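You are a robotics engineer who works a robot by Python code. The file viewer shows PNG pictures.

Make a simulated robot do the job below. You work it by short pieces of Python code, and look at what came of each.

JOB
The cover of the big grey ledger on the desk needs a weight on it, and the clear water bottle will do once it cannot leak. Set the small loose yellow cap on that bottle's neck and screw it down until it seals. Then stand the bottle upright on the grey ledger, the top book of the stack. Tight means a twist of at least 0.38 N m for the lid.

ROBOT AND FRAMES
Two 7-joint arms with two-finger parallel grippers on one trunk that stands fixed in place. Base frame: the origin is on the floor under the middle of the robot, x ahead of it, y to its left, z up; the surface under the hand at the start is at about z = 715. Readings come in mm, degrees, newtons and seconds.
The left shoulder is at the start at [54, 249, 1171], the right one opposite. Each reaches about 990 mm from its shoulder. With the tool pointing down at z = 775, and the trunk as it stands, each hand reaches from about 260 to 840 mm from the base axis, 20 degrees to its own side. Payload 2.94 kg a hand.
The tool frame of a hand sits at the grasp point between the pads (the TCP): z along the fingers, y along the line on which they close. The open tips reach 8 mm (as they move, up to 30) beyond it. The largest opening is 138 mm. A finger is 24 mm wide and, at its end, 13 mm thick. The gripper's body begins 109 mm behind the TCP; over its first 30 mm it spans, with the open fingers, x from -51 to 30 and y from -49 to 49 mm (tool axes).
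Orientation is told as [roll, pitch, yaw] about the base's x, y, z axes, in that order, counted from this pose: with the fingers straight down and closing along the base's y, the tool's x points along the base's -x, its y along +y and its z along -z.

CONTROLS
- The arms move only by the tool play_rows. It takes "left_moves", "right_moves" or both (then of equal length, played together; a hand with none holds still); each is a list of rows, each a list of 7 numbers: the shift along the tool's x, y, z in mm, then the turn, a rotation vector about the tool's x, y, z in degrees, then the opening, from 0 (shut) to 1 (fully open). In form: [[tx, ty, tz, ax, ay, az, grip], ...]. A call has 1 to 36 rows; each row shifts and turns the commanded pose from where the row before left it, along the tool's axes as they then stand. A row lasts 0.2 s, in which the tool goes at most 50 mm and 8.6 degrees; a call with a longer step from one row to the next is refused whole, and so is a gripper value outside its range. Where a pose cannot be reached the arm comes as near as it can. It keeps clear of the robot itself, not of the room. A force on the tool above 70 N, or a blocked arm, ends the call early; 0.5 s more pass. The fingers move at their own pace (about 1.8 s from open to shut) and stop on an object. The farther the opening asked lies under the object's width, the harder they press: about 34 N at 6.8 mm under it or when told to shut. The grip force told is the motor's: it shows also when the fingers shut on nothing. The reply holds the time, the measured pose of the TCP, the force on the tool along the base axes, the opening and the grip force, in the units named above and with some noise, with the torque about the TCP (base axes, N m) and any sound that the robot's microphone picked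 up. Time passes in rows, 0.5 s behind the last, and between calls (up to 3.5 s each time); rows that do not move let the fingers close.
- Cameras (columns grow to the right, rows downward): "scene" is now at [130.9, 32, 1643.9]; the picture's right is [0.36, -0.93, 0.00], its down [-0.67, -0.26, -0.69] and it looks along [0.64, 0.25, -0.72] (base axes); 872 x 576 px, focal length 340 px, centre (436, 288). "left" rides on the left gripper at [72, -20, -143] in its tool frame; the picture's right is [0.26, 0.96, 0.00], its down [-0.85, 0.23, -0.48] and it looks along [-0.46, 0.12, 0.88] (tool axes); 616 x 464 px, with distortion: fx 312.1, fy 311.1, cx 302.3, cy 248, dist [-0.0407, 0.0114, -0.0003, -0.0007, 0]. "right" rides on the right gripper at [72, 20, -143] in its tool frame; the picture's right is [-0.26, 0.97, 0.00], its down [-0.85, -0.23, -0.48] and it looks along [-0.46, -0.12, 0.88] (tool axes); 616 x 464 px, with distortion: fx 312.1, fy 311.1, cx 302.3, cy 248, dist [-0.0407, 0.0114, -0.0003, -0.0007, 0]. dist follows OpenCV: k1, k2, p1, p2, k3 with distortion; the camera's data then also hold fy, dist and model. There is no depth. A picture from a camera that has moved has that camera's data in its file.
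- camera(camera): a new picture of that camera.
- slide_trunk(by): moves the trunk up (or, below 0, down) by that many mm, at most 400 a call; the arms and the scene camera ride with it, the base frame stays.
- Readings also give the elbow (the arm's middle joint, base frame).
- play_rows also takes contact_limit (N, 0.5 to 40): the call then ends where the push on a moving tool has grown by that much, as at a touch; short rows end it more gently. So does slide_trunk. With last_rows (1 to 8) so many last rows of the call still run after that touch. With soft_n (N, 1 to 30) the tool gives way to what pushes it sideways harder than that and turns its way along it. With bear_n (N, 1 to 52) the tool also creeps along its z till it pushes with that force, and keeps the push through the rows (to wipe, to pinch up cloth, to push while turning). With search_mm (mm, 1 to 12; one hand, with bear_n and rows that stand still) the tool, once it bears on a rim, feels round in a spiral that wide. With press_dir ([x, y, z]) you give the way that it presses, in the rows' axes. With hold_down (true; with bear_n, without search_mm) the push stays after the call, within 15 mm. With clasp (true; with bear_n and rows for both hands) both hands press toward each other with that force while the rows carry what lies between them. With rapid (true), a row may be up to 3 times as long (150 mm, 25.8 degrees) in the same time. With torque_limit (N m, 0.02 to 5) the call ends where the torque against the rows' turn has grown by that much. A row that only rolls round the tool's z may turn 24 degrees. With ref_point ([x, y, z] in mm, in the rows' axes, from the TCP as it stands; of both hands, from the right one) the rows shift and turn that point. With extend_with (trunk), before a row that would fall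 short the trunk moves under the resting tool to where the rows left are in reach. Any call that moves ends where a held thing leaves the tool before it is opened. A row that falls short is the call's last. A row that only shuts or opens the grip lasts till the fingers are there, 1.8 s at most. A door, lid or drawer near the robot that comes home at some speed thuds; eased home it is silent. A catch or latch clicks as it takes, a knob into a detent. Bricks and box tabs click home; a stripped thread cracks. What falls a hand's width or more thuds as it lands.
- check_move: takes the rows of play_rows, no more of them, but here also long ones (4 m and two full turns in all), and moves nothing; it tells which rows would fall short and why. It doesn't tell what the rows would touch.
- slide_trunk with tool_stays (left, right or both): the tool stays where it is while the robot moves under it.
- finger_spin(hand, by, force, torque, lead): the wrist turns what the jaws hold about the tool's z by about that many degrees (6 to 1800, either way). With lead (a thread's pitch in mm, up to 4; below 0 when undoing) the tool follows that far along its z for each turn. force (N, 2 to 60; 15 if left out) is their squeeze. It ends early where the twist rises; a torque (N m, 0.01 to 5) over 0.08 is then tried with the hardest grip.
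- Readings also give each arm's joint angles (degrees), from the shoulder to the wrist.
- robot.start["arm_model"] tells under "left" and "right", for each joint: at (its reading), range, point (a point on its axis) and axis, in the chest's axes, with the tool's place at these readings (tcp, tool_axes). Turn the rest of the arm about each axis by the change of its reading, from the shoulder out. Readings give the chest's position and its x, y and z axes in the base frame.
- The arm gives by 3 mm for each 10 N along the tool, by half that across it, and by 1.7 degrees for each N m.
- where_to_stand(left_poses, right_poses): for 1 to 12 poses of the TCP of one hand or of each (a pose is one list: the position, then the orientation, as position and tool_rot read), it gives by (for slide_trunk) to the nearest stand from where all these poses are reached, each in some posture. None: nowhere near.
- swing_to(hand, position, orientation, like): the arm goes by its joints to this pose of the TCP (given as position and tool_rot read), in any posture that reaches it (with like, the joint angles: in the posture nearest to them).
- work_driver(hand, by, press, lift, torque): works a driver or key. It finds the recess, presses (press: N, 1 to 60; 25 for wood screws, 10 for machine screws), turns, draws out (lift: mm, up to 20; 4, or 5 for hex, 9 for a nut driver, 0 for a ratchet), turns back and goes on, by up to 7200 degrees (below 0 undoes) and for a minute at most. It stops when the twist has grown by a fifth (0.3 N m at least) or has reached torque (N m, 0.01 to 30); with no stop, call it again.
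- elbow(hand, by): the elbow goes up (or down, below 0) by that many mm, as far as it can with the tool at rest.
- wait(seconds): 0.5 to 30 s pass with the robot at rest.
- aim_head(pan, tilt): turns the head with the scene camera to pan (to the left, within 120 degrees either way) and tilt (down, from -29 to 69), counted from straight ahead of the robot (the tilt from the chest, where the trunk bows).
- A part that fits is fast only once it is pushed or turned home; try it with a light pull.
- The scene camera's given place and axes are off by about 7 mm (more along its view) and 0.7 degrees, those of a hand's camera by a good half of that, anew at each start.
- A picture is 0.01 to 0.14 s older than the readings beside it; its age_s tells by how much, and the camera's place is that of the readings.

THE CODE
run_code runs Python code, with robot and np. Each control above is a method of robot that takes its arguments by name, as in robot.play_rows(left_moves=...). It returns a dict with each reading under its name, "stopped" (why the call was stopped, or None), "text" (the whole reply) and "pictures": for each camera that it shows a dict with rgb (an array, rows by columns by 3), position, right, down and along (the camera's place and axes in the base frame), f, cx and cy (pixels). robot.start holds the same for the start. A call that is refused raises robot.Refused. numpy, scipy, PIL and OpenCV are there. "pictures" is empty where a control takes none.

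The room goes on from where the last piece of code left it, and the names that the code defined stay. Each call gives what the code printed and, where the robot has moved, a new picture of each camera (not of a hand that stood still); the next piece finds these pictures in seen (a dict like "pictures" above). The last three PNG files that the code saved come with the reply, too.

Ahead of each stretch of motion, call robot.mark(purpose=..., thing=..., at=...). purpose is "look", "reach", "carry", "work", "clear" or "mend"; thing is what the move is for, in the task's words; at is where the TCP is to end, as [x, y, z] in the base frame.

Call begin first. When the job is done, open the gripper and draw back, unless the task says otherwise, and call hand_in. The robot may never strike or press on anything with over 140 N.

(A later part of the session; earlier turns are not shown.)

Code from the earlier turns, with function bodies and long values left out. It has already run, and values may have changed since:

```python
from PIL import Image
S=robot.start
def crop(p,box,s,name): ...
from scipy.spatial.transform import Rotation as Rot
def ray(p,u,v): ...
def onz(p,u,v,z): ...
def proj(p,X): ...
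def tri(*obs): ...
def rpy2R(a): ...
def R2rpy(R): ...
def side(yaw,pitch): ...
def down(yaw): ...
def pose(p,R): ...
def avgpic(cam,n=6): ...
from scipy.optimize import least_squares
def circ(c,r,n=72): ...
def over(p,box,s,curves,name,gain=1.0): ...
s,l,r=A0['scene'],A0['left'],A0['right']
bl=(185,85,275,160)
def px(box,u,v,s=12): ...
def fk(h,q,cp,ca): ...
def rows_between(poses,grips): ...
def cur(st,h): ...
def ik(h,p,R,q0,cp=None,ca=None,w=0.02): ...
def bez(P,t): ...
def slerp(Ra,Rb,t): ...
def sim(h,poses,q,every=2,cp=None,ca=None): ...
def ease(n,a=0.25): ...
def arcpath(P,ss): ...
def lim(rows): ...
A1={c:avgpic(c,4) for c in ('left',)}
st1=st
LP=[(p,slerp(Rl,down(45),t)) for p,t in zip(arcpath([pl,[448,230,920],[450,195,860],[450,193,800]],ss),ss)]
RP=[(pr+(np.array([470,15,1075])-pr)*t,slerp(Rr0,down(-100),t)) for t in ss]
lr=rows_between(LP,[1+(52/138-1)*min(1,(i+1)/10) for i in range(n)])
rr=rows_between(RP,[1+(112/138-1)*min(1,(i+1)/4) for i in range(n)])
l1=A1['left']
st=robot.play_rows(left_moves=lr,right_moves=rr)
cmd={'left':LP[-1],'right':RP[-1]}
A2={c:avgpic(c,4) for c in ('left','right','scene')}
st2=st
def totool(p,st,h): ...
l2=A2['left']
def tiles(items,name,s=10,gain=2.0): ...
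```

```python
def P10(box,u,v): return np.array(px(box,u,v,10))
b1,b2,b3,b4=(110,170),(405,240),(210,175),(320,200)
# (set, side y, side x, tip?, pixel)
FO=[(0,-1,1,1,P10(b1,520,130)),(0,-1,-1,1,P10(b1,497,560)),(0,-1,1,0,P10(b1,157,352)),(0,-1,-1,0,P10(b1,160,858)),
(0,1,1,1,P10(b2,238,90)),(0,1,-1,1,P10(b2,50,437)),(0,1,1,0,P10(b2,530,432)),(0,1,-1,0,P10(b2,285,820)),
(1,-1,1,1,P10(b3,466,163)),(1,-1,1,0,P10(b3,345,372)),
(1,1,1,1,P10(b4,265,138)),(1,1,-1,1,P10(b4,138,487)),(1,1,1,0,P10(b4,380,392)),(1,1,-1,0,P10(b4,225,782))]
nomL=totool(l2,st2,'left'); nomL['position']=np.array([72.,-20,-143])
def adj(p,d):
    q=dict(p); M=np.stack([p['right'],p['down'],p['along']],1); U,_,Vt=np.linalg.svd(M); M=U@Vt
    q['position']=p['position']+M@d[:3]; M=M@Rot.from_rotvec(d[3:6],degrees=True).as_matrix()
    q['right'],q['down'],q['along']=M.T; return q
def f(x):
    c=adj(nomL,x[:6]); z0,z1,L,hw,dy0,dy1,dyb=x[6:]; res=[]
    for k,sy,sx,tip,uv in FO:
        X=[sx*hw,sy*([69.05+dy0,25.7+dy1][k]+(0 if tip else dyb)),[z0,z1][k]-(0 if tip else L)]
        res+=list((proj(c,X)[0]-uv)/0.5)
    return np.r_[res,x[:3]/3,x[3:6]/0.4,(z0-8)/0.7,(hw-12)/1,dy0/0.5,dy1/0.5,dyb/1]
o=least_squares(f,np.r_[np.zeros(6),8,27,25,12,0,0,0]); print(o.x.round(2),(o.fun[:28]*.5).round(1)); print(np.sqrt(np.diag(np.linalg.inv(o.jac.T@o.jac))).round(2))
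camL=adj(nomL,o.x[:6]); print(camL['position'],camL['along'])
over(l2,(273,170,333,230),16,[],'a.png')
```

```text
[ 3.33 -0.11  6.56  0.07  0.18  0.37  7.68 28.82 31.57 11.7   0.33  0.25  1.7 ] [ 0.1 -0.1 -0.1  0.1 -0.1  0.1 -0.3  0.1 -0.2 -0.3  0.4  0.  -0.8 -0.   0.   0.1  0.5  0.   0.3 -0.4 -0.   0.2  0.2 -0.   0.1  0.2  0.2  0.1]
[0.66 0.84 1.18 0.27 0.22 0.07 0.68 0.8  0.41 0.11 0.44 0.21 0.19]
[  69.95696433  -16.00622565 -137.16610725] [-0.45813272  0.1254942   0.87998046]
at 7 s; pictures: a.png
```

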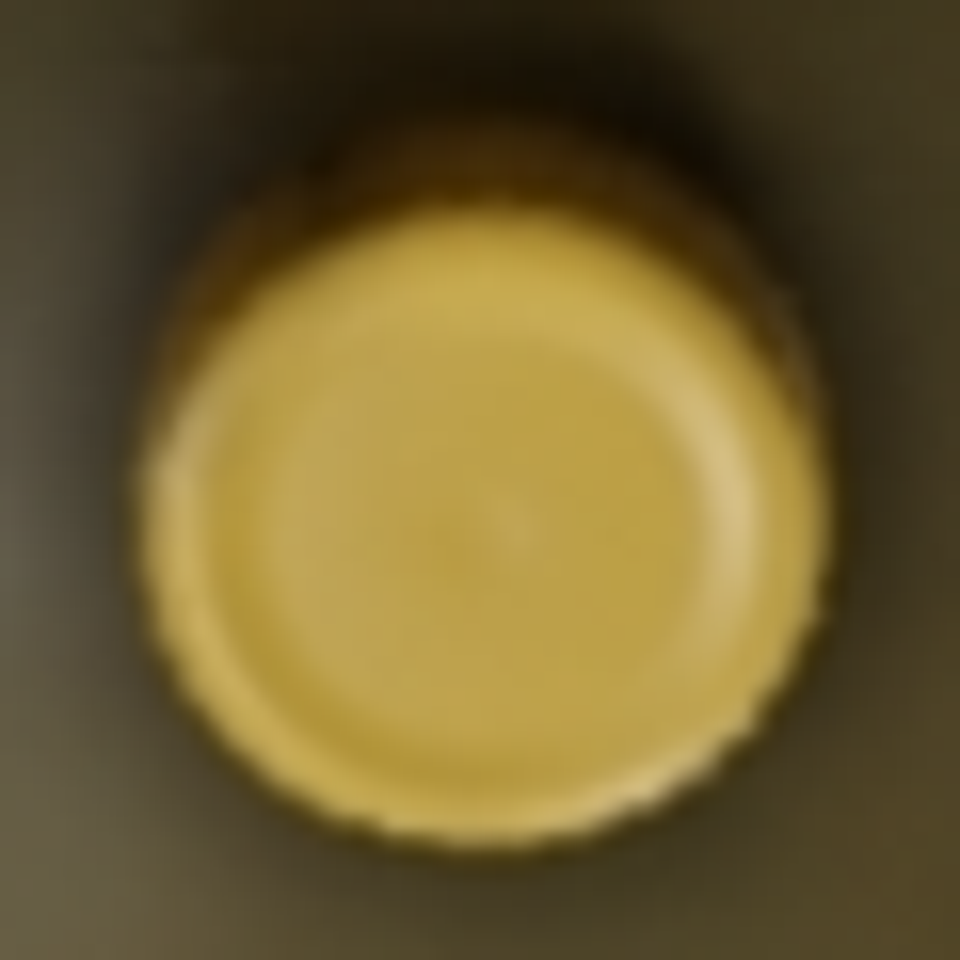

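```python
dL=o.x[:6].copy()
def viaTool(p,st,h,cam):
    t,R=cur(st,h); q=dict(p); q['position']=t+R@cam['position']
    for k in ('right','down','along'): q[k]=R@cam[k]
    return q
uv=[px((35,58),352,365),(214.4,102.4),(302.9,202.3)]
for nm,cams in (('given+d',[adj(p,dL) for p in (l,l1,l2)]),('viaTool',[viaTool(p,x,'left',camL) for p,x in ((l,S),(l1,st1),(l2,st2))])):
    X,e=tri(*[(c,*u) for c,u in zip(cams,uv)]); dist=np.linalg.norm(X-cams[2]['position'])
    oo,dd=ray(camL,*uv[2]); Xt=oo+dd*dist
    print(nm,X,e,'dia',43.6/312.1*((X-cams[2]['position'])@cams[2]['along']),'tool',Xt.round(1))
    print(' ring',tri((cams[1],493.5,269.5),(cams[0],*px(bl,367,578))))
    # height of the cap from its lower front edge
    ob,db=ray(cams[2],*px((273,170),490,118,16))
    for z in (712,715,718,721): print('  ',z,np.linalg.norm((ob+db*(z-ob[2])/db[2]-X)[:2]).round(1))
    print(' desk corner',tri((cams[0],385,96.5),(cams[1],565,215)))
```

```text
given+d [448.2 200.8 723.3] [0.2, 0.5, 0.3] dia 31.023448423865116 tool [-3.9  4.9 73.7]
 ring (array([418.6, 483.3, 912.7]), [0.7, 0.7])
   712 15.5
   715 16.3
   718 17.1
   721 17.9
 desk corner (array([332.3, 696.7, 716. ]), [1.1, 1.1])
viaTool [450.7 199.8 726.9] [1.2, 0.6, 1.0] dia 30.824976811046707 tool [-3.4  4.7 72.4]
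 ring (array([421. , 482.4, 913.3]), [1.2, 1.2])
   712 14.5
   715 15.4
   718 16.2
   721 17.0
 desk corner (array([335. , 696.5, 714.6]), [0.9, 0.9])
at 7 s; pictures: none, as the robot has not moved
```

```python
ss=ease(7,0.35)
p0,Ra=cmd['left']
LP=[(p0+Ra@np.array([-3.7*min(1,t*1.6),4.8*min(1,t*1.6),52.7*t]),Ra) for t in ss]
robot.mark(purpose='reach',thing='small loose yellow cap',at=LP[-1][0].round(1).tolist())
st=robot.play_rows(left_moves=rows_between(LP,[44/138]*7),contact_limit=5); print(st['text']); cmd['left']=LP[-1]; print(cmd['left'][0])
l3=avgpic('left',4); st3=st
over(l3,(220,170,400,310),6,[],'a.png',1.3)
c=dict(camL); c['rgb']=l3['rgb']
over(c,(220,170,400,310),6,[circ([0,0,20.3],15.5),circ([0,0,32.3],15.5)],'a.png',1.3)
```

```text
time: 10.0
left_position: [448.8, 200.2, 748.5]
left_tool_rot: [0.0, -0.1, 45.1]
left_force: [0.0, -0.6, 0.2]
left_moment: [-0.01, -0.03, 0.01]
left_grip_width: 43.5
left_grasp_force: 0.0
left_joint angles: [43.2, 56.0, -59.3, 129.6, 59.6, -91.2, 121.5]
left_elbow: [278.4, 514.4, 1013.8]
right_position: [469.2, 14.5, 1076.0]
right_tool_rot: [0.1, -0.2, -99.9]
right_force: [0.3, -0.4, -1.0]
right_moment: [0.0, -0.01, -0.01]
right_grip_width: 111.4
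right_grasp_force: 0.0
right_joint angles: [104.4, 40.5, -70.8, 94.3, -74.8, 95.4, -2.9]
right_elbow: [430.5, -326.6, 1292.5]
left joints allow a turn about the tool's z of: [310.0, -60.0]
trunk travel left (down, up): [-343.0, 391.0]
chest position: [32.6, 0.7, 1173.6]
chest axes: [[0.996, 0.0, -0.0898], [0.0, 1.0, -0.0002], [0.0898, 0.0002, 0.996]]
head pan, tilt: [21.3, 46.2]
[449.22218254 199.01040764 747.3       ]
at 10 s; pictures: scene, left, a.png
```

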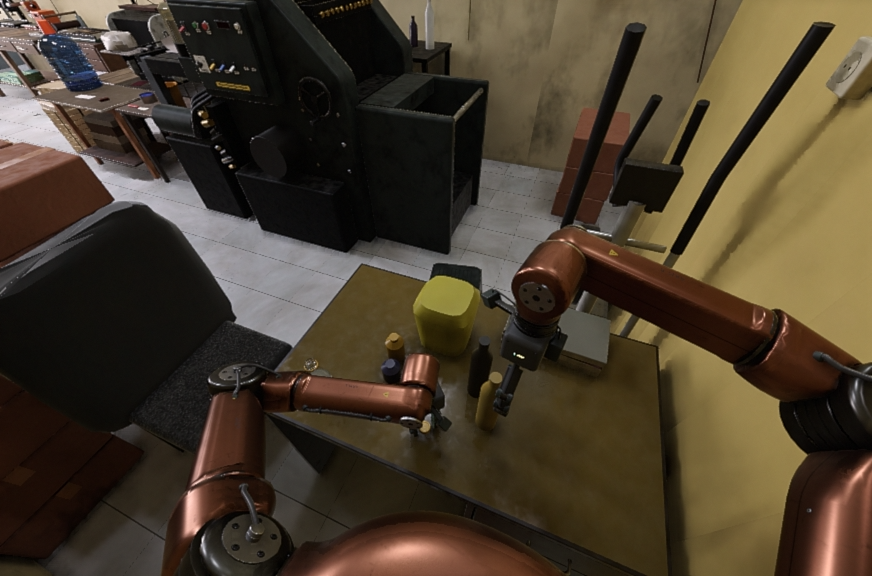

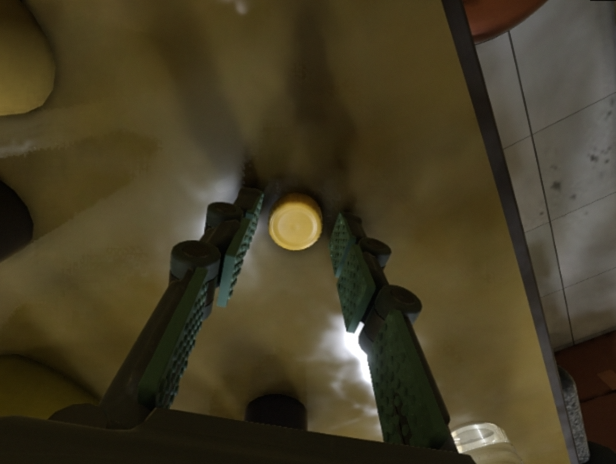

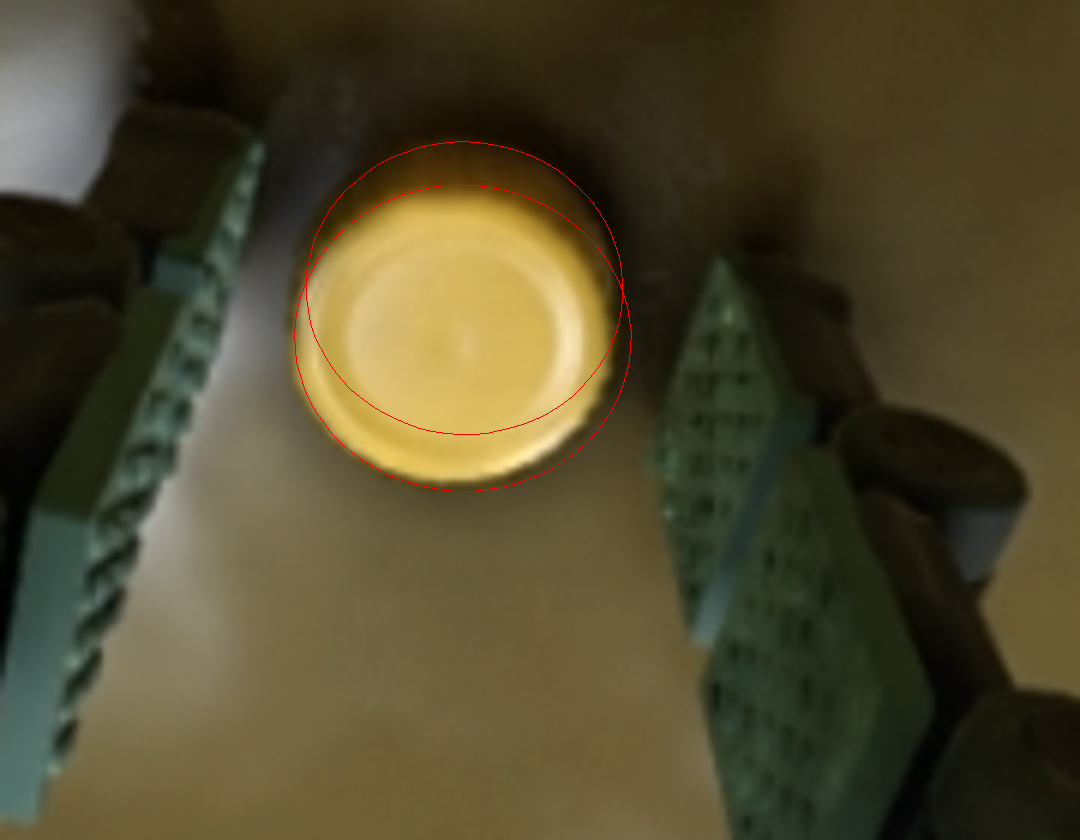

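```python
from scipy.ndimage import map_coordinates, gaussian_filter1d
def edges(p,c,r0,r1,angs):
    a=p['f32']; Y=(a[...,0]+a[...,1])/2; pts=[]
    rr=np.arange(r0,r1,0.1)
    for t in np.radians(angs):
        v=map_coordinates(Y,[c[1]+rr*np.sin(t),c[0]+rr*np.cos(t)],order=3)
        g=gaussian_filter1d(v,4,order=1); k=np.argmin(g); pts.append([c[0]+rr[k]*np.cos(t),c[1]+rr[k]*np.sin(t)])
    return np.array(pts)
E=[edges(l,uv[0],5,16,np.arange(110,280,10)),edges(l1,uv[1],9,18,np.arange(100,270,10)),edges(l2,uv[2],16,27,np.arange(0,185,6)),edges(l3,(295,226),20,32,np.arange(0,185,6))]
print([p['position'] for p in (l2,l3)])
for nm,cams in (('given+d',[adj(p,dL) for p in (l,l1,l2,l3)]),('viaTool',[viaTool(p,x,'left',camL) for p,x in ((l,S),(l1,st1),(l2,st2),(l3,st3))])):
    def f(x):
        return np.concatenate([[np.linalg.norm(onz(c,u,v,x[2])[:2]-x[:2])-x[3] for u,v in e] for c,e in zip(cams,E)])
    o2=least_squares(f,[450,200,725,15.5]); print(nm,o2.x.round(1),np.std(o2.fun).round(2))
    for c,e in zip(cams,E):
        Q=np.array([onz(c,u,v,o2.x[2])[:2] for u,v in e]); print('  ',least_squares(lambda x:np.linalg.norm(Q-x[:2],axis=1)-x[2],[450,200,15]).x.round(2))
    d=o2.x[:3]-cams[3]['position']; cc=np.array([d@cams[3][k] for k in('right','down','along')])
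    print('  tool',(camL['position']+cc[0]*camL['right']+cc[1]*camL['down']+cc[2]*camL['along']).round(1))
```

```text
[array([413. , 129.9, 940.3]), array([409.7, 135.3, 889.9])]
given+d [448.3 201.  722.9  15.2] 0.37
   [448.8  201.    15.08]
   [448.77 201.14  15.48]
   [448.22 201.19  15.21]
   [447.94 201.2   14.92]
  tool [-1.9 -1.1 24. ]
viaTool [450.5 200.  727.4  14.7] 0.76
   [452.59 200.9   15.06]
   [450.4  199.95  15.36]
   [449.91 200.13  15.04]
   [449.87 199.87  14.64]
  tool [-1.  -1.4 21.1]
at 10 s; pictures: none, as the robot has not moved
```

```python
p0,Ra=cmd['left']; p1=p0+Ra@np.array([-1.3,-1.2,2.0])
robot.mark(purpose='reach',thing='small loose yellow cap',at=p1.round(1).tolist())
st=robot.play_rows(left_moves=[[-1.3,-1.2,2.0,0,0,0,40/138],[0,0,0,0,0,0,22/138],[0,0,0,0,0,0,22/138]]); print(st['text']); cmd['left']=(p1,Ra)
l4=avgpic('left',4); st4=st
c=dict(camL); c['rgb']=l4['rgb']
over(c,(220,170,400,310),6,[circ([0,0,21],15.0),circ([0,0,33],15.0)],'a.png',1.3)
```

```text
time: 11.5
left_position: [451.0, 199.4, 745.9]
left_tool_rot: [0.0, -0.1, 45.1]
left_force: [-0.5, -0.3, 0.3]
left_mean force: [-0.28, -0.13, 1.33]
left_moment: [0.01, 0.01, 0.01]
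left_grip_width: 31.1
left_grasp_force: 30.1
left_joint angles: [43.3, 55.8, -59.4, 129.0, 59.5, -91.0, 121.2]
left_elbow: [277.8, 511.9, 1016.4]
right_position: [469.5, 14.6, 1075.7]
right_tool_rot: [0.1, -0.2, -99.9]
right_force: [-0.7, -0.1, -0.2]
right_mean force: [-0.04, 0.05, 0.26]
right_moment: [0.01, 0.02, -0.04]
right_grip_width: 111.4
right_grasp_force: 0.1
right_joint angles: [104.4, 40.4, -70.8, 94.3, -74.8, 95.4, -2.9]
right_elbow: [430.5, -326.6, 1292.5]
left joints allow a turn about the tool's z of: [310.0, -60.0]
trunk travel left (down, up): [-343.0, 391.0]
chest position: [32.5, 0.7, 1173.7]
chest axes: [[0.996, 0.0, -0.0897], [0.0, 1.0, -0.0001], [0.0897, 0.0001, 0.996]]
head pan, tilt: [21.3, 46.2]
at 12 s; pictures: scene, left, a.png
```

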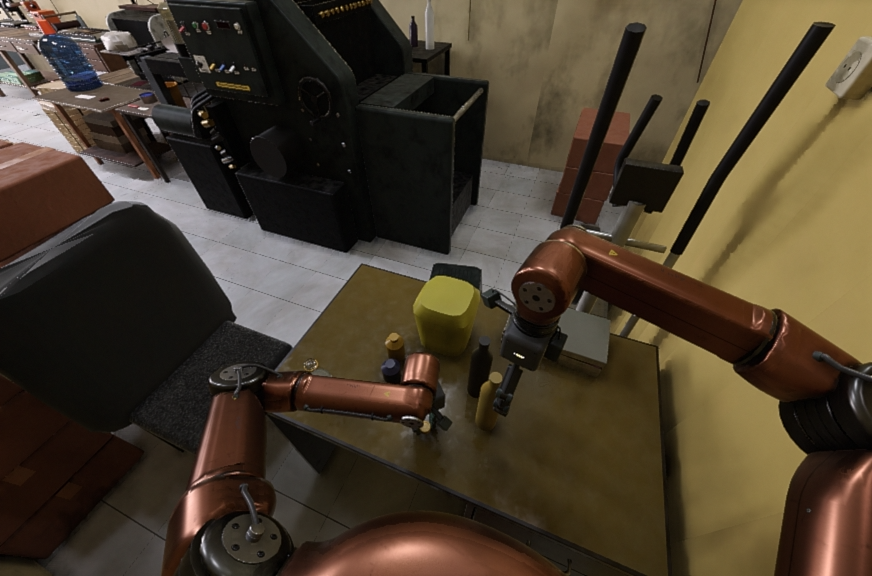

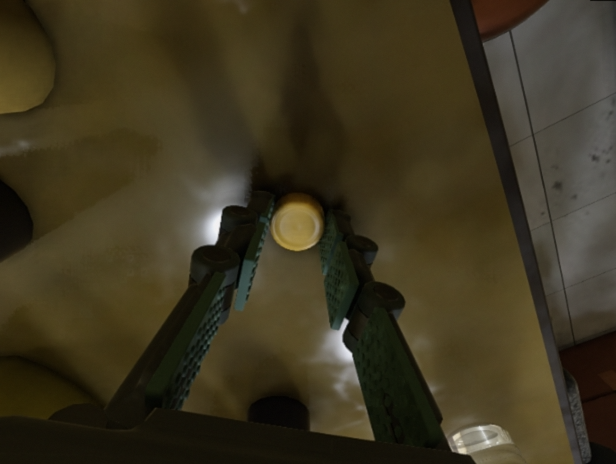

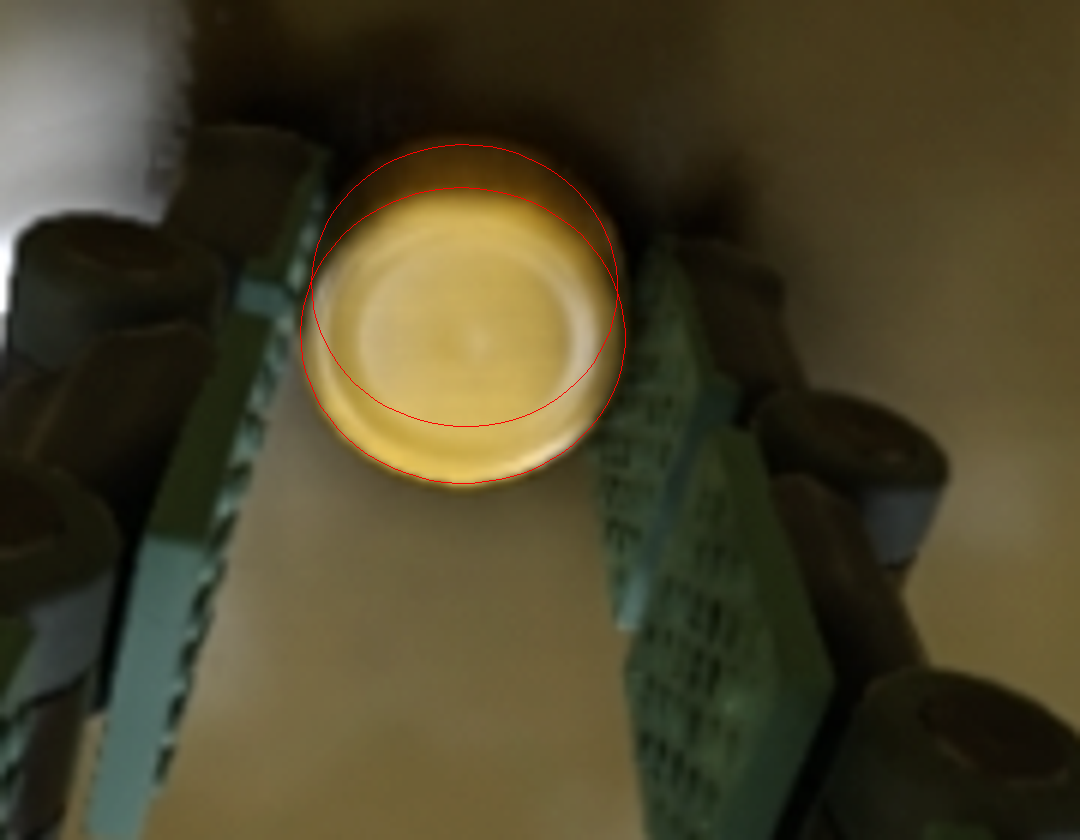

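```python
B=np.array([420.5,482.5]); Rr=side(72,15); g=np.r_[B,800.]-8*Rr[:,2]
N=25; nl=17; d0=7
sl=ease(nl); p0,Ra=cmd['left']
LP=[(p,slerp(Ra,down(115),max(0,(t-.1)/.9))) for p,t in zip(arcpath([p0,p0+[0,0,200],[432,330,1030],np.r_[B,1000]],sl),sl)]; LP+=[LP[-1]]*(N-nl)
sr=ease(N-d0); p0,Ra=cmd['right']; w0=p0-257*Ra[:,2]; pre=g-85*Rr[:,2]; w1=pre-257*Rr[:,2]
RP=[(p0,Ra)]*d0
for w,t in zip(arcpath([w0,[400,50,1200],w1+[5,-70,70],w1],sr),sr):
    R=slerp(Ra,Rr,1-(1-t)**1.4); RP.append((w+257*R[:,2],R))
for (a,Ral),(b,Rb) in zip(LP,RP):
    PL=np.array([a+Ral@v for v in ([0,0,30],[0,0,-60],[0,0,-140],[0,0,-257],[72,-20,-143])])
    PR=np.array([b+Rb@v for v in ([0,70,18],[0,-70,18],[0,85,-45],[0,-85,-45],[0,0,-140],[0,0,-257],[72,20,-143])])
    dy=np.min([np.linalg.norm(q-[524,48,min(q[2],971)]) for q in PR])
    print(a.round(),b.round(),np.linalg.norm(PL[:,None]-PR[None],axis=2).min().round(),dy.round())
GL=22/138; GR=112/138
lr=rows_between(LP,[GL]*N); rr=rows_between(RP,[GR]*N); print(lim(lr),lim(rr))
sim('right',RP[d0:],st['right_joint angles'],3)
print(robot.check_move(left_moves=lr+[[0,0,45,0,0,0,GL],[0,0,0,0,0,300,GL]],right_moves=rr+[[0,0,85,0,0,0,GR],[0,0,0,0,0,0,GR]])['text'])
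```

```text
[451. 199. 745.] [ 470.   15. 1075.] 187.0 98.0
[451. 199. 751.] [ 470.   15. 1075.] 186.0 98.0
[451. 200. 768.] [ 470.   15. 1075.] 182.0 98.0
[451. 202. 794.] [ 470.   15. 1075.] 163.0 98.0
[450. 207. 824.] [ 470.   15. 1075.] 144.0 98.0
[449. 215. 855.] [ 470.   15. 1075.] 133.0 98.0
[447. 227. 885.] [ 470.   15. 1075.] 133.0 98.0
[445. 243. 913.] [ 470.   15. 1075.] 146.0 98.0
[443. 262. 939.] [ 469.   22. 1070.] 161.0 91.0
[440. 286. 961.] [ 465.   41. 1056.] 161.0 71.0
[437. 312. 978.] [ 460.   69. 1037.] 150.0 50.0
[433. 341. 992.] [ 455.  102. 1015.] 149.0 53.0
[ 430.  372. 1001.] [449. 136. 995.] 161.0 80.0
[ 427.  404. 1005.] [444. 167. 977.] 181.0 92.0
[ 424.  435. 1006.] [439. 196. 961.] 204.0 108.0
[ 422.  460. 1004.] [434. 223. 947.] 219.0 127.0
[ 421.  477. 1001.] [428. 248. 933.] 212.0 149.0
[ 420.  482. 1000.] [423. 271. 920.] 199.0 169.0
[ 420.  482. 1000.] [418. 292. 907.] 185.0 188.0
[ 420.  482. 1000.] [412. 312. 894.] 175.0 190.0
[ 420.  482. 1000.] [407. 330. 880.] 170.0 197.0
[ 420.  482. 1000.] [401. 349. 865.] 168.0 208.0
[ 420.  482. 1000.] [397. 366. 850.] 171.0 219.0
[ 420.  482. 1000.] [394. 382. 837.] 175.0 228.0
[ 420.  482. 1000.] [393. 393. 828.] 179.0 234.0
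[ 420.  482. 1000.] [393. 397. 824.] 181.0 237.0
(np.float64(32.2), np.float64(5.6)) (np.float64(40.0), np.float64(6.6))
0 [ 470.   15. 1075.] [104.  41. -71.  95. -75.  95.  -3.] el [ 428. -328. 1293.] wr [ 470.   15. 1332.] 0.0
3 [ 460.   69. 1037.] [100.  38. -70.  99. -80.  84.   3.] el [ 437. -320. 1262.] wr [ 449.   26. 1290.] 0.0
6 [444. 167. 977.] [ 92.  32. -70. 104. -97.  64.  15.] el [ 447. -299. 1198.] wr [ 411.   46. 1202.] 0.0
9 [428. 248. 933.] [  82.   24.  -71.  106. -121.   51.   28.] el [ 444. -272. 1120.] wr [ 376.   69. 1110.] 0.0
12 [412. 312. 894.] [  69.   16.  -70.  104. -146.   43.   35.] el [ 412. -247. 1020.] wr [ 346.   96. 1017.] 0.0
15 [397. 366. 850.] [  54.    7.  -69.   96. -164.   32.   33.] el [ 350. -217.  929.] wr [322. 133. 929.] 0.0
18 [393. 397. 824.] [  45.    1.  -66.   87. -164.   25.   21.] el [ 303. -190.  888.] wr [316. 161. 891.] 0.0
every row is in reach
at 12 s; pictures: scene
```

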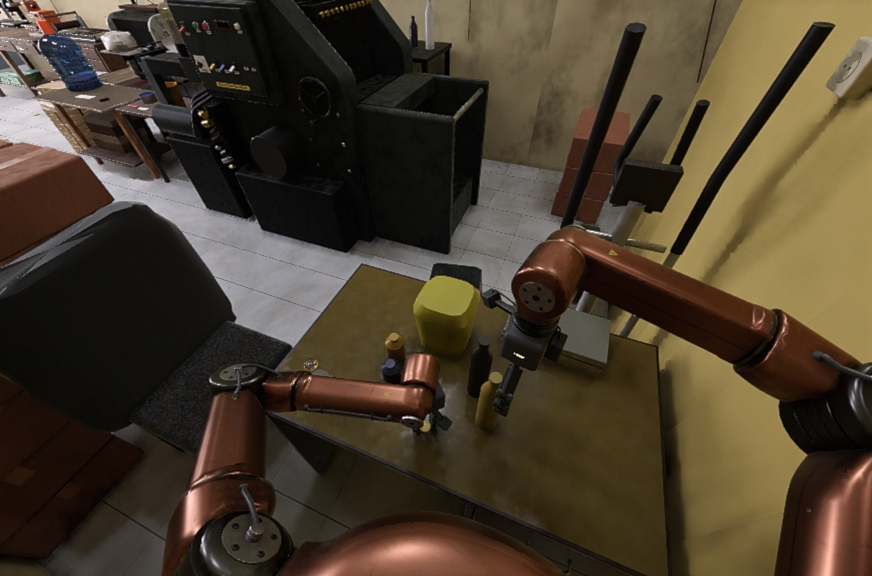

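```python
p0,Ra=cmd['left']
LP=[(p,slerp(Ra,down(115),max(0,(t-.1)/.9))) for p,t in zip(arcpath([p0,p0+[0,0,150],[430,350,1030],np.r_[B,1000]],sl),sl)]; LP+=[LP[-1]]*(N-nl)
p0,Ra=cmd['right']; RP=[(p0,Ra)]*d0
for w,t in zip(arcpath([w0,[350,55,1260],w1+[5,-60,90],w1],sr),sr):
    R=slerp(Ra,Rr,1-(1-t)**1.3); RP.append((w+257*R[:,2],R))
m1=m2=1e9
for (a,Ral),(b,Rb) in zip(LP,RP):
    PL=np.array([a+Ral@v for v in ([0,0,30],[0,0,-60],[0,0,-140],[0,0,-257],[72,-20,-143])])
    PR=np.array([b+Rb@v for v in ([0,70,18],[0,-70,18],[0,85,-45],[0,-85,-45],[0,0,-140],[0,0,-257],[72,20,-143])])
    m2=min(m2,np.min([np.linalg.norm(q-[524,48,min(q[2],971)]) for q in PR])); m1=min(m1,np.linalg.norm(PL[:,None]-PR[None],axis=2).min())
lr=rows_between(LP,[GL]*N); rr=rows_between(RP,[GR]*N); print(lim(lr),lim(rr),m1,m2)
L2=LP+[(np.r_[B,955],down(115)),(np.r_[B,955],down(0)),(np.array([400,680,1080.]),down(0))]; L2+=[L2[-1]]*4
R2=RP+[(g,Rr)]*3+[(g+[20,-20,250],Rr),(np.array([650,280,1120.]),side(48,15)),(np.array([850,-70,1100.]),side(12,15)),(np.array([865,-85,860.]),side(10,15))]
c=robot.check_move(left_moves=rows_between(L2,[GL]*40),right_moves=rows_between(R2,[GR]*40)); print(c['text'])
if 'every row' in c['text'] and m1>120 and m2>70:
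    robot.mark(purpose='carry',thing='small loose yellow cap',at=LP[-1][0].round(1).tolist())
    st=robot.play_rows(left_moves=lr,right_moves=rr); print(st['text'])
    cmd={'left':LP[-1],'right':RP[-1]}
    A5={c:avgpic(c,4) for c in ('left','right','scene')}; st5=st
```

```text
(np.float64(31.0), np.float64(5.6)) (np.float64(40.4), np.float64(6.2)) 142.67228478510413 61.76423084539552
every row is in reach
at 12 s; pictures: scene
```

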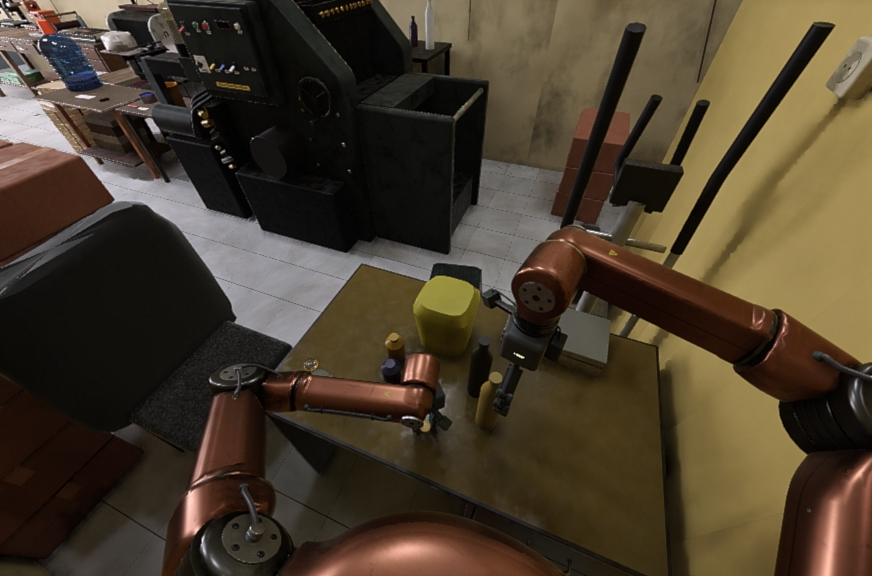

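```python
p0,Ra=cmd['right']; RP=[(p0,Ra)]*d0
for w,t in zip(arcpath([w0,[365,50,1305],w1+[5,-60,100],w1],sr),sr):
    R=slerp(Ra,Rr,1-(1-t)**1.3); RP.append((w+257*R[:,2],R))
m1=m2=1e9
for (a,Ral),(b,Rb) in zip(LP,RP):
    PL=np.array([a+Ral@v for v in ([0,0,30],[0,0,-60],[0,0,-140],[0,0,-257],[72,-20,-143])])
    PR=np.array([b+Rb@v for v in ([0,70,18],[0,-70,18],[0,85,-45],[0,-85,-45],[0,0,-140],[0,0,-257],[72,20,-143])])
    m2=min(m2,np.min([np.linalg.norm(q-[524,48,min(q[2],971)]) for q in PR])); m1=min(m1,np.linalg.norm(PL[:,None]-PR[None],axis=2).min())
lr=rows_between(LP,[GL]*N); rr=rows_between(RP,[GR]*N); print(lim(lr),lim(rr),m1,m2)
L2=LP+[(np.r_[B,955],down(115)),(np.r_[B,955],down(0)),(np.array([400,680,1080.]),down(0))]; L2+=[L2[-1]]*4
R2=RP+[(g,Rr)]*3+[(g+[20,-20,250],Rr),(np.array([650,280,1120.]),side(48,15)),(np.array([850,-70,1100.]),side(12,15)),(np.array([865,-85,860.]),side(10,15))]
c=robot.check_move(left_moves=rows_between(L2,[GL]*40),right_moves=rows_between(R2,[GR]*40)); print(c['text'])
if 'every row' in c['text'] and m1>110 and m2>70:
    robot.mark(purpose='carry',thing='small loose yellow cap',at=LP[-1][0].round(1).tolist())
    st=robot.play_rows(left_moves=lr,right_moves=rr); print(st['text'])
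    cmd={'left':LP[-1],'right':RP[-1]}
    A5={c:avgpic(c,4) for c in ('left','right','scene')}; st5=st
```

```text
(np.float64(31.0), np.float64(5.6)) (np.float64(40.8), np.float64(6.2)) 142.67228478510413 67.60254569915959
every row is in reach
at 12 s; pictures: scene
```

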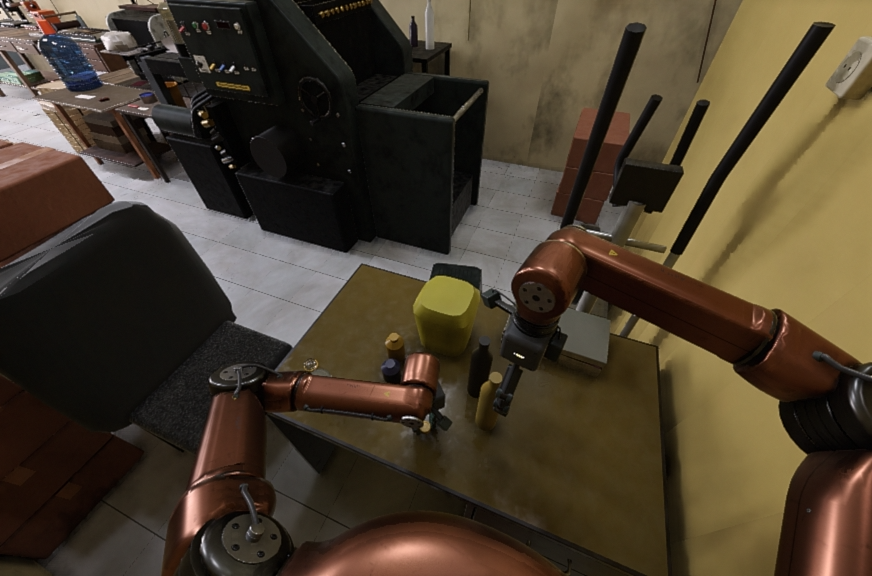

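```python
robot.mark(purpose='carry',thing='small loose yellow cap',at=LP[-1][0].round(1).tolist())
st=robot.play_rows(left_moves=lr,right_moves=rr); print(st['text'])
cmd={'left':LP[-1],'right':RP[-1]}
A5={c:avgpic(c,4) for c in ('left','right','scene')}; st5=st
```

```text
time: 17.0
left_position: [420.7, 485.3, 998.3]
left_tool_rot: [0.1, -0.2, 115.0]
left_force: [-1.0, -0.2, -0.1]
left_moment: [0.03, 0.01, 0.01]
left_grip_width: 31.1
left_grasp_force: 29.7
left_joint angles: [33.3, 113.8, -27.3, 127.4, 109.5, -77.9, 148.9]
left_elbow: [84.7, 595.4, 1317.7]
right_position: [393.5, 398.9, 825.6]
right_tool_rot: [-0.7, 74.7, -108.8]
right_force: [0.5, 0.4, -0.3]
right_moment: [0.03, -0.01, -0.02]
right_grip_width: 111.4
right_grasp_force: 0.1
right_joint angles: [45.7, 0.8, -65.3, 87.5, -163.9, 25.8, 21.6]
right_elbow: [303.5, -189.5, 888.9]
left joints allow a turn about the tool's z of: [320.0, -20.0]
right joints allow a turn about the tool's z of: [70.0, -190.0]
trunk travel left (down, up): [-343.0, 391.0]
chest position: [32.5, 1.1, 1173.5]
chest axes: [[0.996, -0.0001, -0.0898], [0.0, 1.0, -0.0005], [0.0898, 0.0005, 0.996]]
head pan, tilt: [21.3, 46.2]
at 17 s; pictures: scene, right, left
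```

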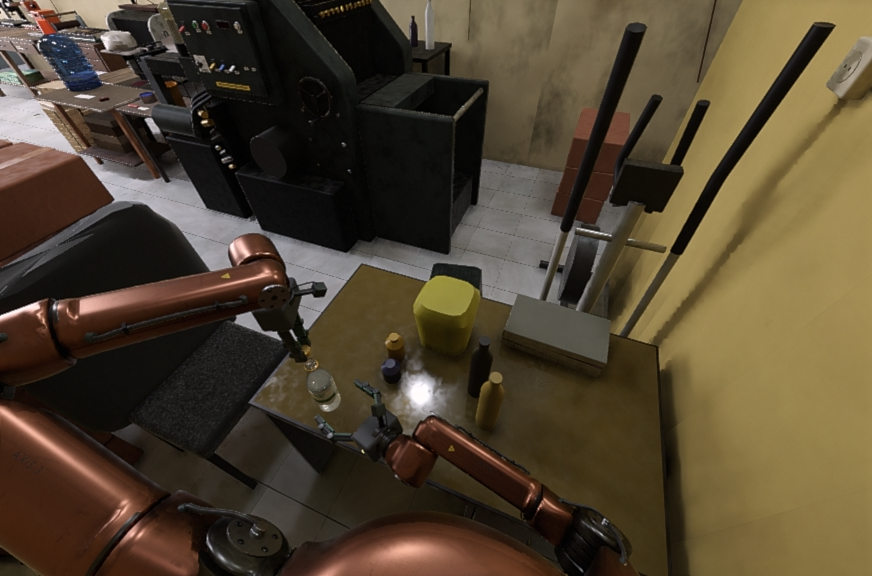

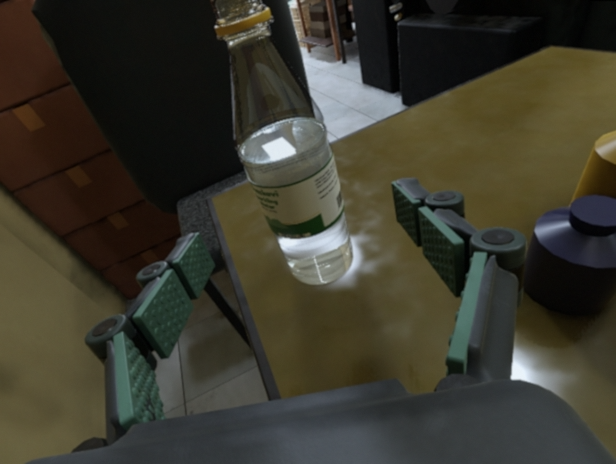

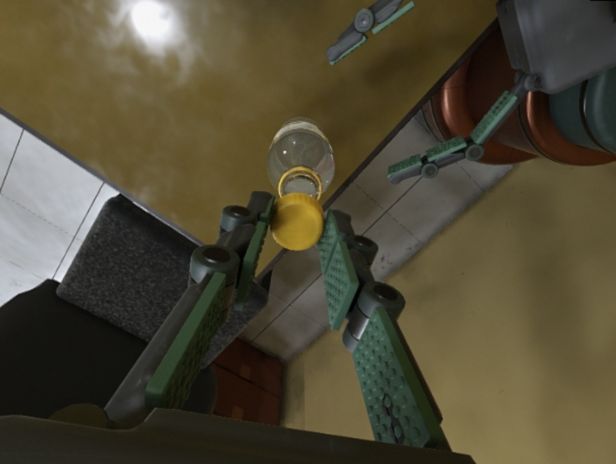

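```python
l5,r5,s5=A5['left'],A5['right'],A5['scene']
over(r5,(190,0,390,300),4,[],'a.png',1.5)
tiles([(r5,(160,220,225,320)),(r5,(380,165,445,265))],'b.png')
over(l5,(250,105,350,260),8,[],'c.png',1.3)
```

```text
at 17 s; pictures: a.png, b.png, c.png
```

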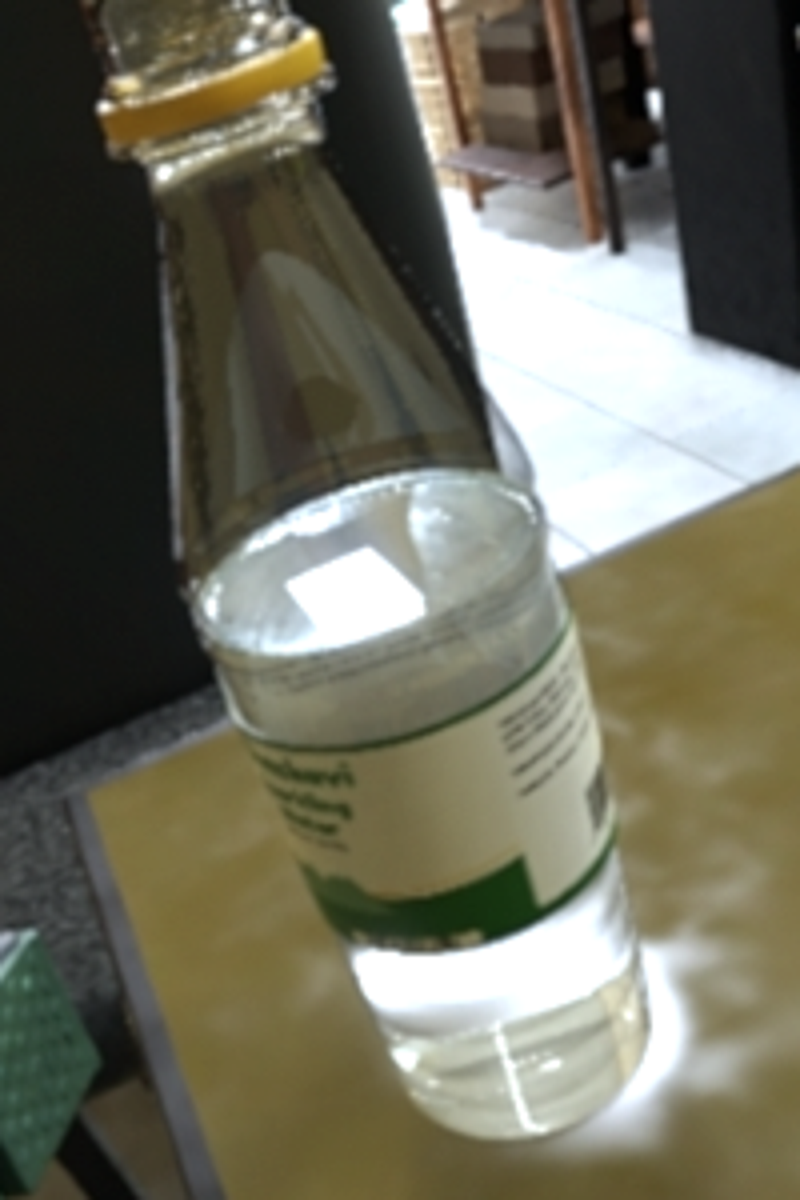

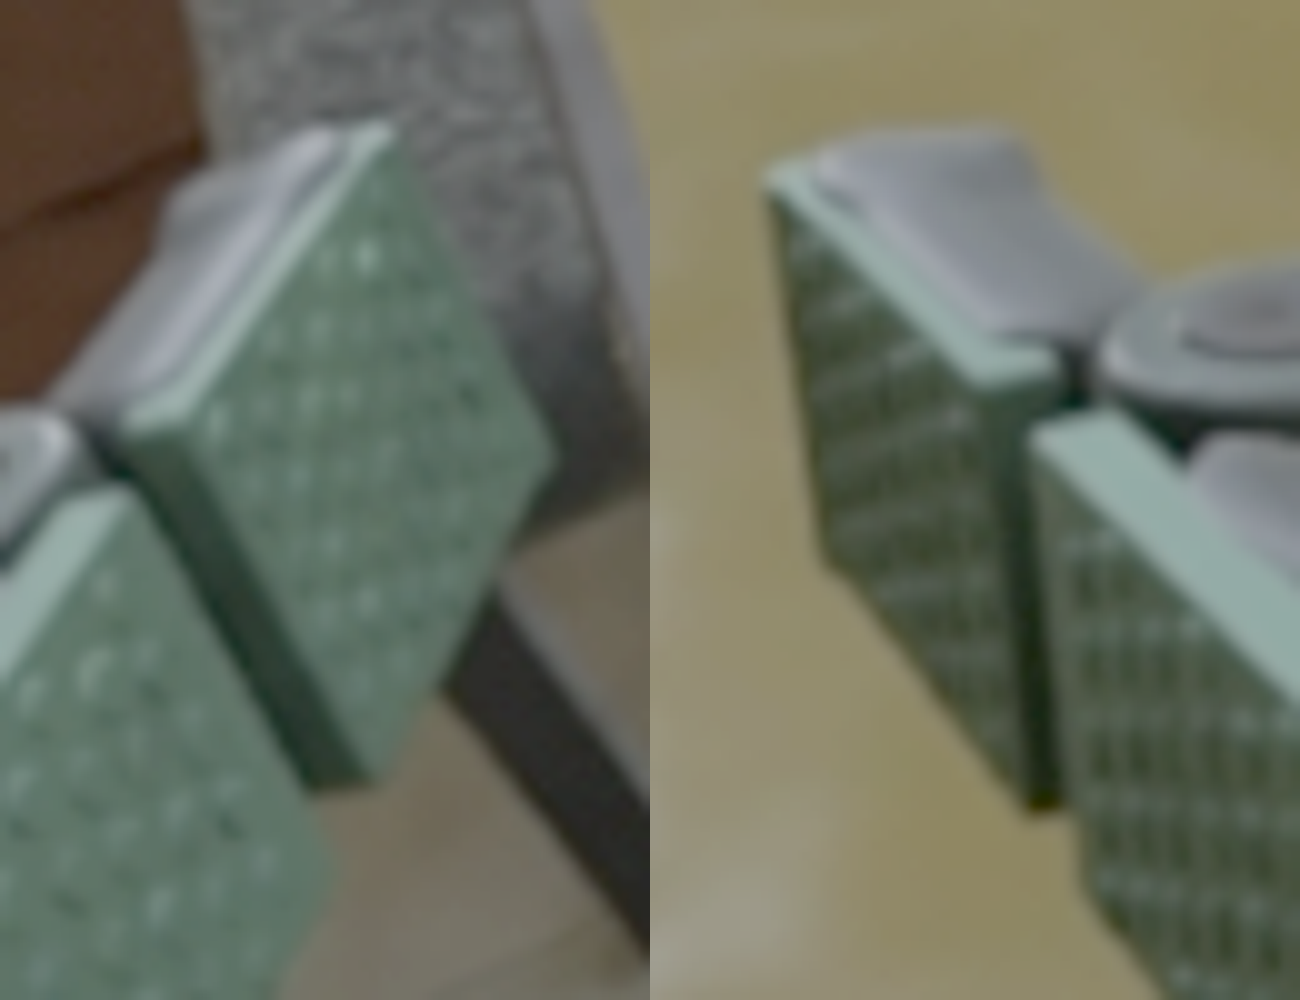

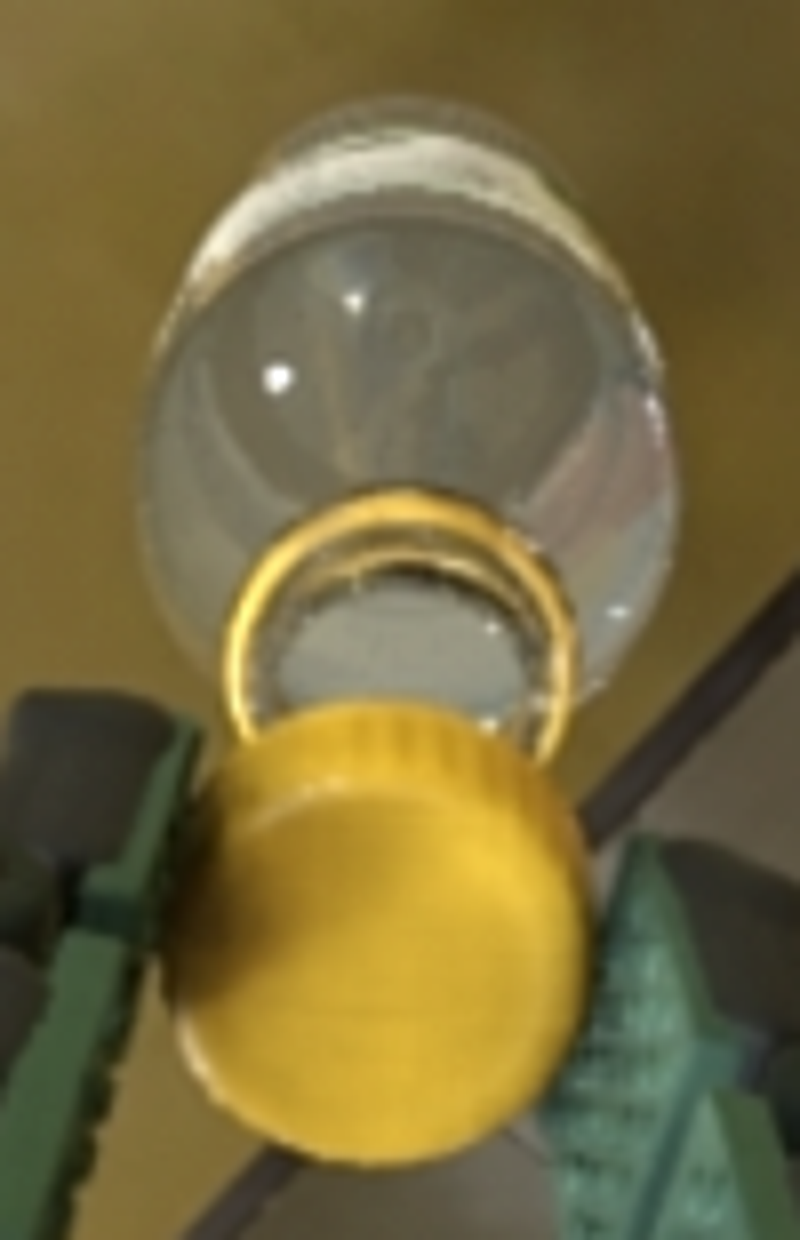

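```python
b1,b2=(160,220),(380,165)
P2=lambda u,v: np.array(px((0,0),u,v,2))
FR=[(1,-1,1,1,P10(b1,395,125)),(1,-1,-1,1,P10(b1,560,458)),(1,-1,1,0,P10(b1,182,420)),(1,-1,-1,0,P10(b1,382,780)),
(1,1,1,1,P10(b2,112,180)),(1,1,-1,1,P10(b2,168,558)),(1,1,1,0,P10(b2,332,392)),(1,1,-1,0,P10(b2,378,815)),
(0,-1,1,1,P2(343,497)),(0,-1,-1,1,P2(381,562)),(0,-1,1,0,P2(283,571)),(0,-1,-1,0,P2(335,636)),(0,1,1,1,P2(848,365)),(0,1,1,0,P2(911,405)),(0,1,-1,0,P2(912,503))]
nomR=totool(r,S,'right'); nomR['position']=np.array([72.,20,-143])
def f(x):
    c=adj(nomR,x[:6]); z1=x[6]; res=[]
    for k,sy,sx,tip,uv_ in FR:
        X=[sx*11.7,sy*([69.3,56.0][k]+(0 if tip else 1.7)),[7.7,z1][k]-(0 if tip else 31.6)]
        res+=list((proj(c,X)[0]-uv_)/(0.5 if k else 1))
    return np.r_[res,x[:3]/3,x[3:6]/0.4]
o=least_squares(f,np.r_[np.zeros(6),18]); print(o.x.round(2),(o.fun[:30]).round(1)); dR=o.x[:6].copy(); camR=adj(nomR,dR); print(camR['position'])
ba=(190,0); P4=lambda u,v: px(ba,u,v,4)
sil=[P4(247,745),P4(305,880),P4(345,945),P4(573,612),P4(600,740),P4(617,840)]
ringR=np.mean([P4(97,108),P4(320,28)],0); ringL=px((250,105),402,675,8)
for nm,cl_,cr_ in (('given',adj(l5,dL),adj(r5,dR)),('via',viaTool(l5,st5,'left',camL),viaTool(r5,st5,'right',camR))):
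    X,e=tri((cl_,*ringL),(cr_,*ringR)); print(nm,X,e)
    print(' ring dia L',(580-224)/8/312.1*((X-cl_['position'])@cl_['along']))
    def hd(u,v):
        oo,d=ray(cr_,u,v); n=np.array([-d[1],d[0]])/np.linalg.norm(d[:2]); t=(X[:2]-oo[:2])@d[:2]/(d[:2]@d[:2]); return round((oo[:2]-X[:2])@n,1),round(oo[2]+t*d[2])
    print(' sil',[hd(*q) for q in sil],'ring',hd(*P4(97,108)),hd(*P4(320,28)))
    for c_,ct,Xp in ((cl_,camL,X),(cr_,camR,np.r_[X[:2],800])):
        d=Xp-c_['position']; print('  tool',(ct['position']+sum((d@c_[k])*ct[k] for k in('right','down','along'))).round(1))
print(tri((adj(l5,dL),*ringL),(adj(l1,dL),493.5,269.5),(adj(l,dL),*px(bl,367,578))))
print(cur(st5,'right')[1].round(3),Rr.round(3), cmd['right'][0])
```

```text
[ 2.41 -1.06 -0.87 -0.56  0.16  0.39 19.91] [-0.1  1.2 -1.2  0.   0.1 -0.1  0.1  0.3  0.4 -0.5  0.4  0.5 -0.4 -2.9  0.3  0.3 -0.2  0.1 -0.8  0.9  2.2 -3.5 -0.3  0.8 -0.1  0.7 -1.   2.7  0.6  1.2]
[  72.66300964   22.67816721 -143.25875223]
given [420.7 482.5 916.8] [1.0, 1.0]
 ring dia L 32.14682115911961
 sil [(np.float64(32.1), 820), (np.float64(32.7), 787), (np.float64(30.7), 767), (np.float64(-32.5), 824), (np.float64(-32.2), 796), (np.float64(-31.2), 771)] ring (np.float64(15.1), 917) (np.float64(-16.7), 917)
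  tool [ 3.2  0.  82. ]
  tool [-2.6 -0.4 92.8]
via [421.  483.  915.3] [0.4, 0.4]
 ring dia L 32.32598563400351
 sil [(np.float64(32.4), 819), (np.float64(33.0), 786), (np.float64(31.0), 766), (np.float64(-32.0), 823), (np.float64(-31.7), 795), (np.float64(-30.7), 770)] ring (np.float64(15.5), 915) (np.float64(-16.3), 915)
  tool [ 2.5  0.6 83. ]
  tool [-1.3  0.1 92.1]
(array([418.7, 483.5, 912.6]), [0.4, 0.6, 0.8])
[[ 0.085  0.95   0.299]
 [ 0.25  -0.311  0.917]
 [ 0.965 -0.003 -0.264]] [[ 0.08   0.951  0.298]
 [ 0.246 -0.309  0.919]
 [ 0.966  0.    -0.259]] [392.74066291 397.06554522 824.07017119]
at 17 s; pictures: none, as the robot has not moved
```

```python
p0,Ra=cmd['right']; ss=ease(7,0.35)
RP=[(p0+Ra@np.array([1*t,0,84*t]),Ra) for t in ss]
rr=rows_between(RP,[w/138 for w in (112,110,106,100,94,88,82)])+[[0,0,0,0,0,0,w/138] for w in (75,69,64,60)]
robot.mark(purpose='reach',thing='clear water bottle',at=RP[-1][0].round(1).tolist())
st=robot.play_rows(right_moves=rr); print(st['text']); cmd['right']=RP[-1]; GR=60/138
A6={c:avgpic(c,4) for c in ('left','right','scene')}; st6=st; l6,r6,s6=A6['left'],A6['right'],A6['scene']
over(l6,(250,105,350,260),8,[],'c.png',1.3)
```

```text
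time: 20.9
left_position: [420.6, 485.3, 998.2]
left_tool_rot: [0.1, -0.2, 115.0]
left_force: [0.1, 0.0, -0.1]
left_mean force: [0.17, 0.04, -0.05]
left_moment: [0.0, 0.01, 0.01]
left_grip_width: 31.1
left_grasp_force: 29.5
left_joint angles: [33.2, 113.7, -27.3, 127.4, 109.4, -77.9, 149.0]
left_elbow: [84.7, 595.4, 1317.7]
right_position: [417.9, 476.7, 805.0]
right_tool_rot: [-0.4, 74.6, -108.7]
right_force: [-0.7, -0.8, -2.4]
right_mean force: [-0.07, -0.21, -0.29]
right_moment: [-0.07, 0.05, 0.01]
right_grip_width: 61.1
right_grasp_force: 4.9
right_joint angles: [46.0, -13.2, -60.1, 62.4, -150.6, 15.5, -0.4]
right_elbow: [279.8, -103.8, 900.8]
right joints allow a turn about the tool's z of: [20.0, -200.0]
trunk travel left (down, up): [-343.0, 391.0]
chest position: [32.4, 1.1, 1174.1]
chest axes: [[0.996, -0.0001, -0.0894], [0.0, 1.0, -0.0005], [0.0894, 0.0005, 0.996]]
head pan, tilt: [21.3, 46.2]
at 21 s; pictures: scene, right, c.png
```

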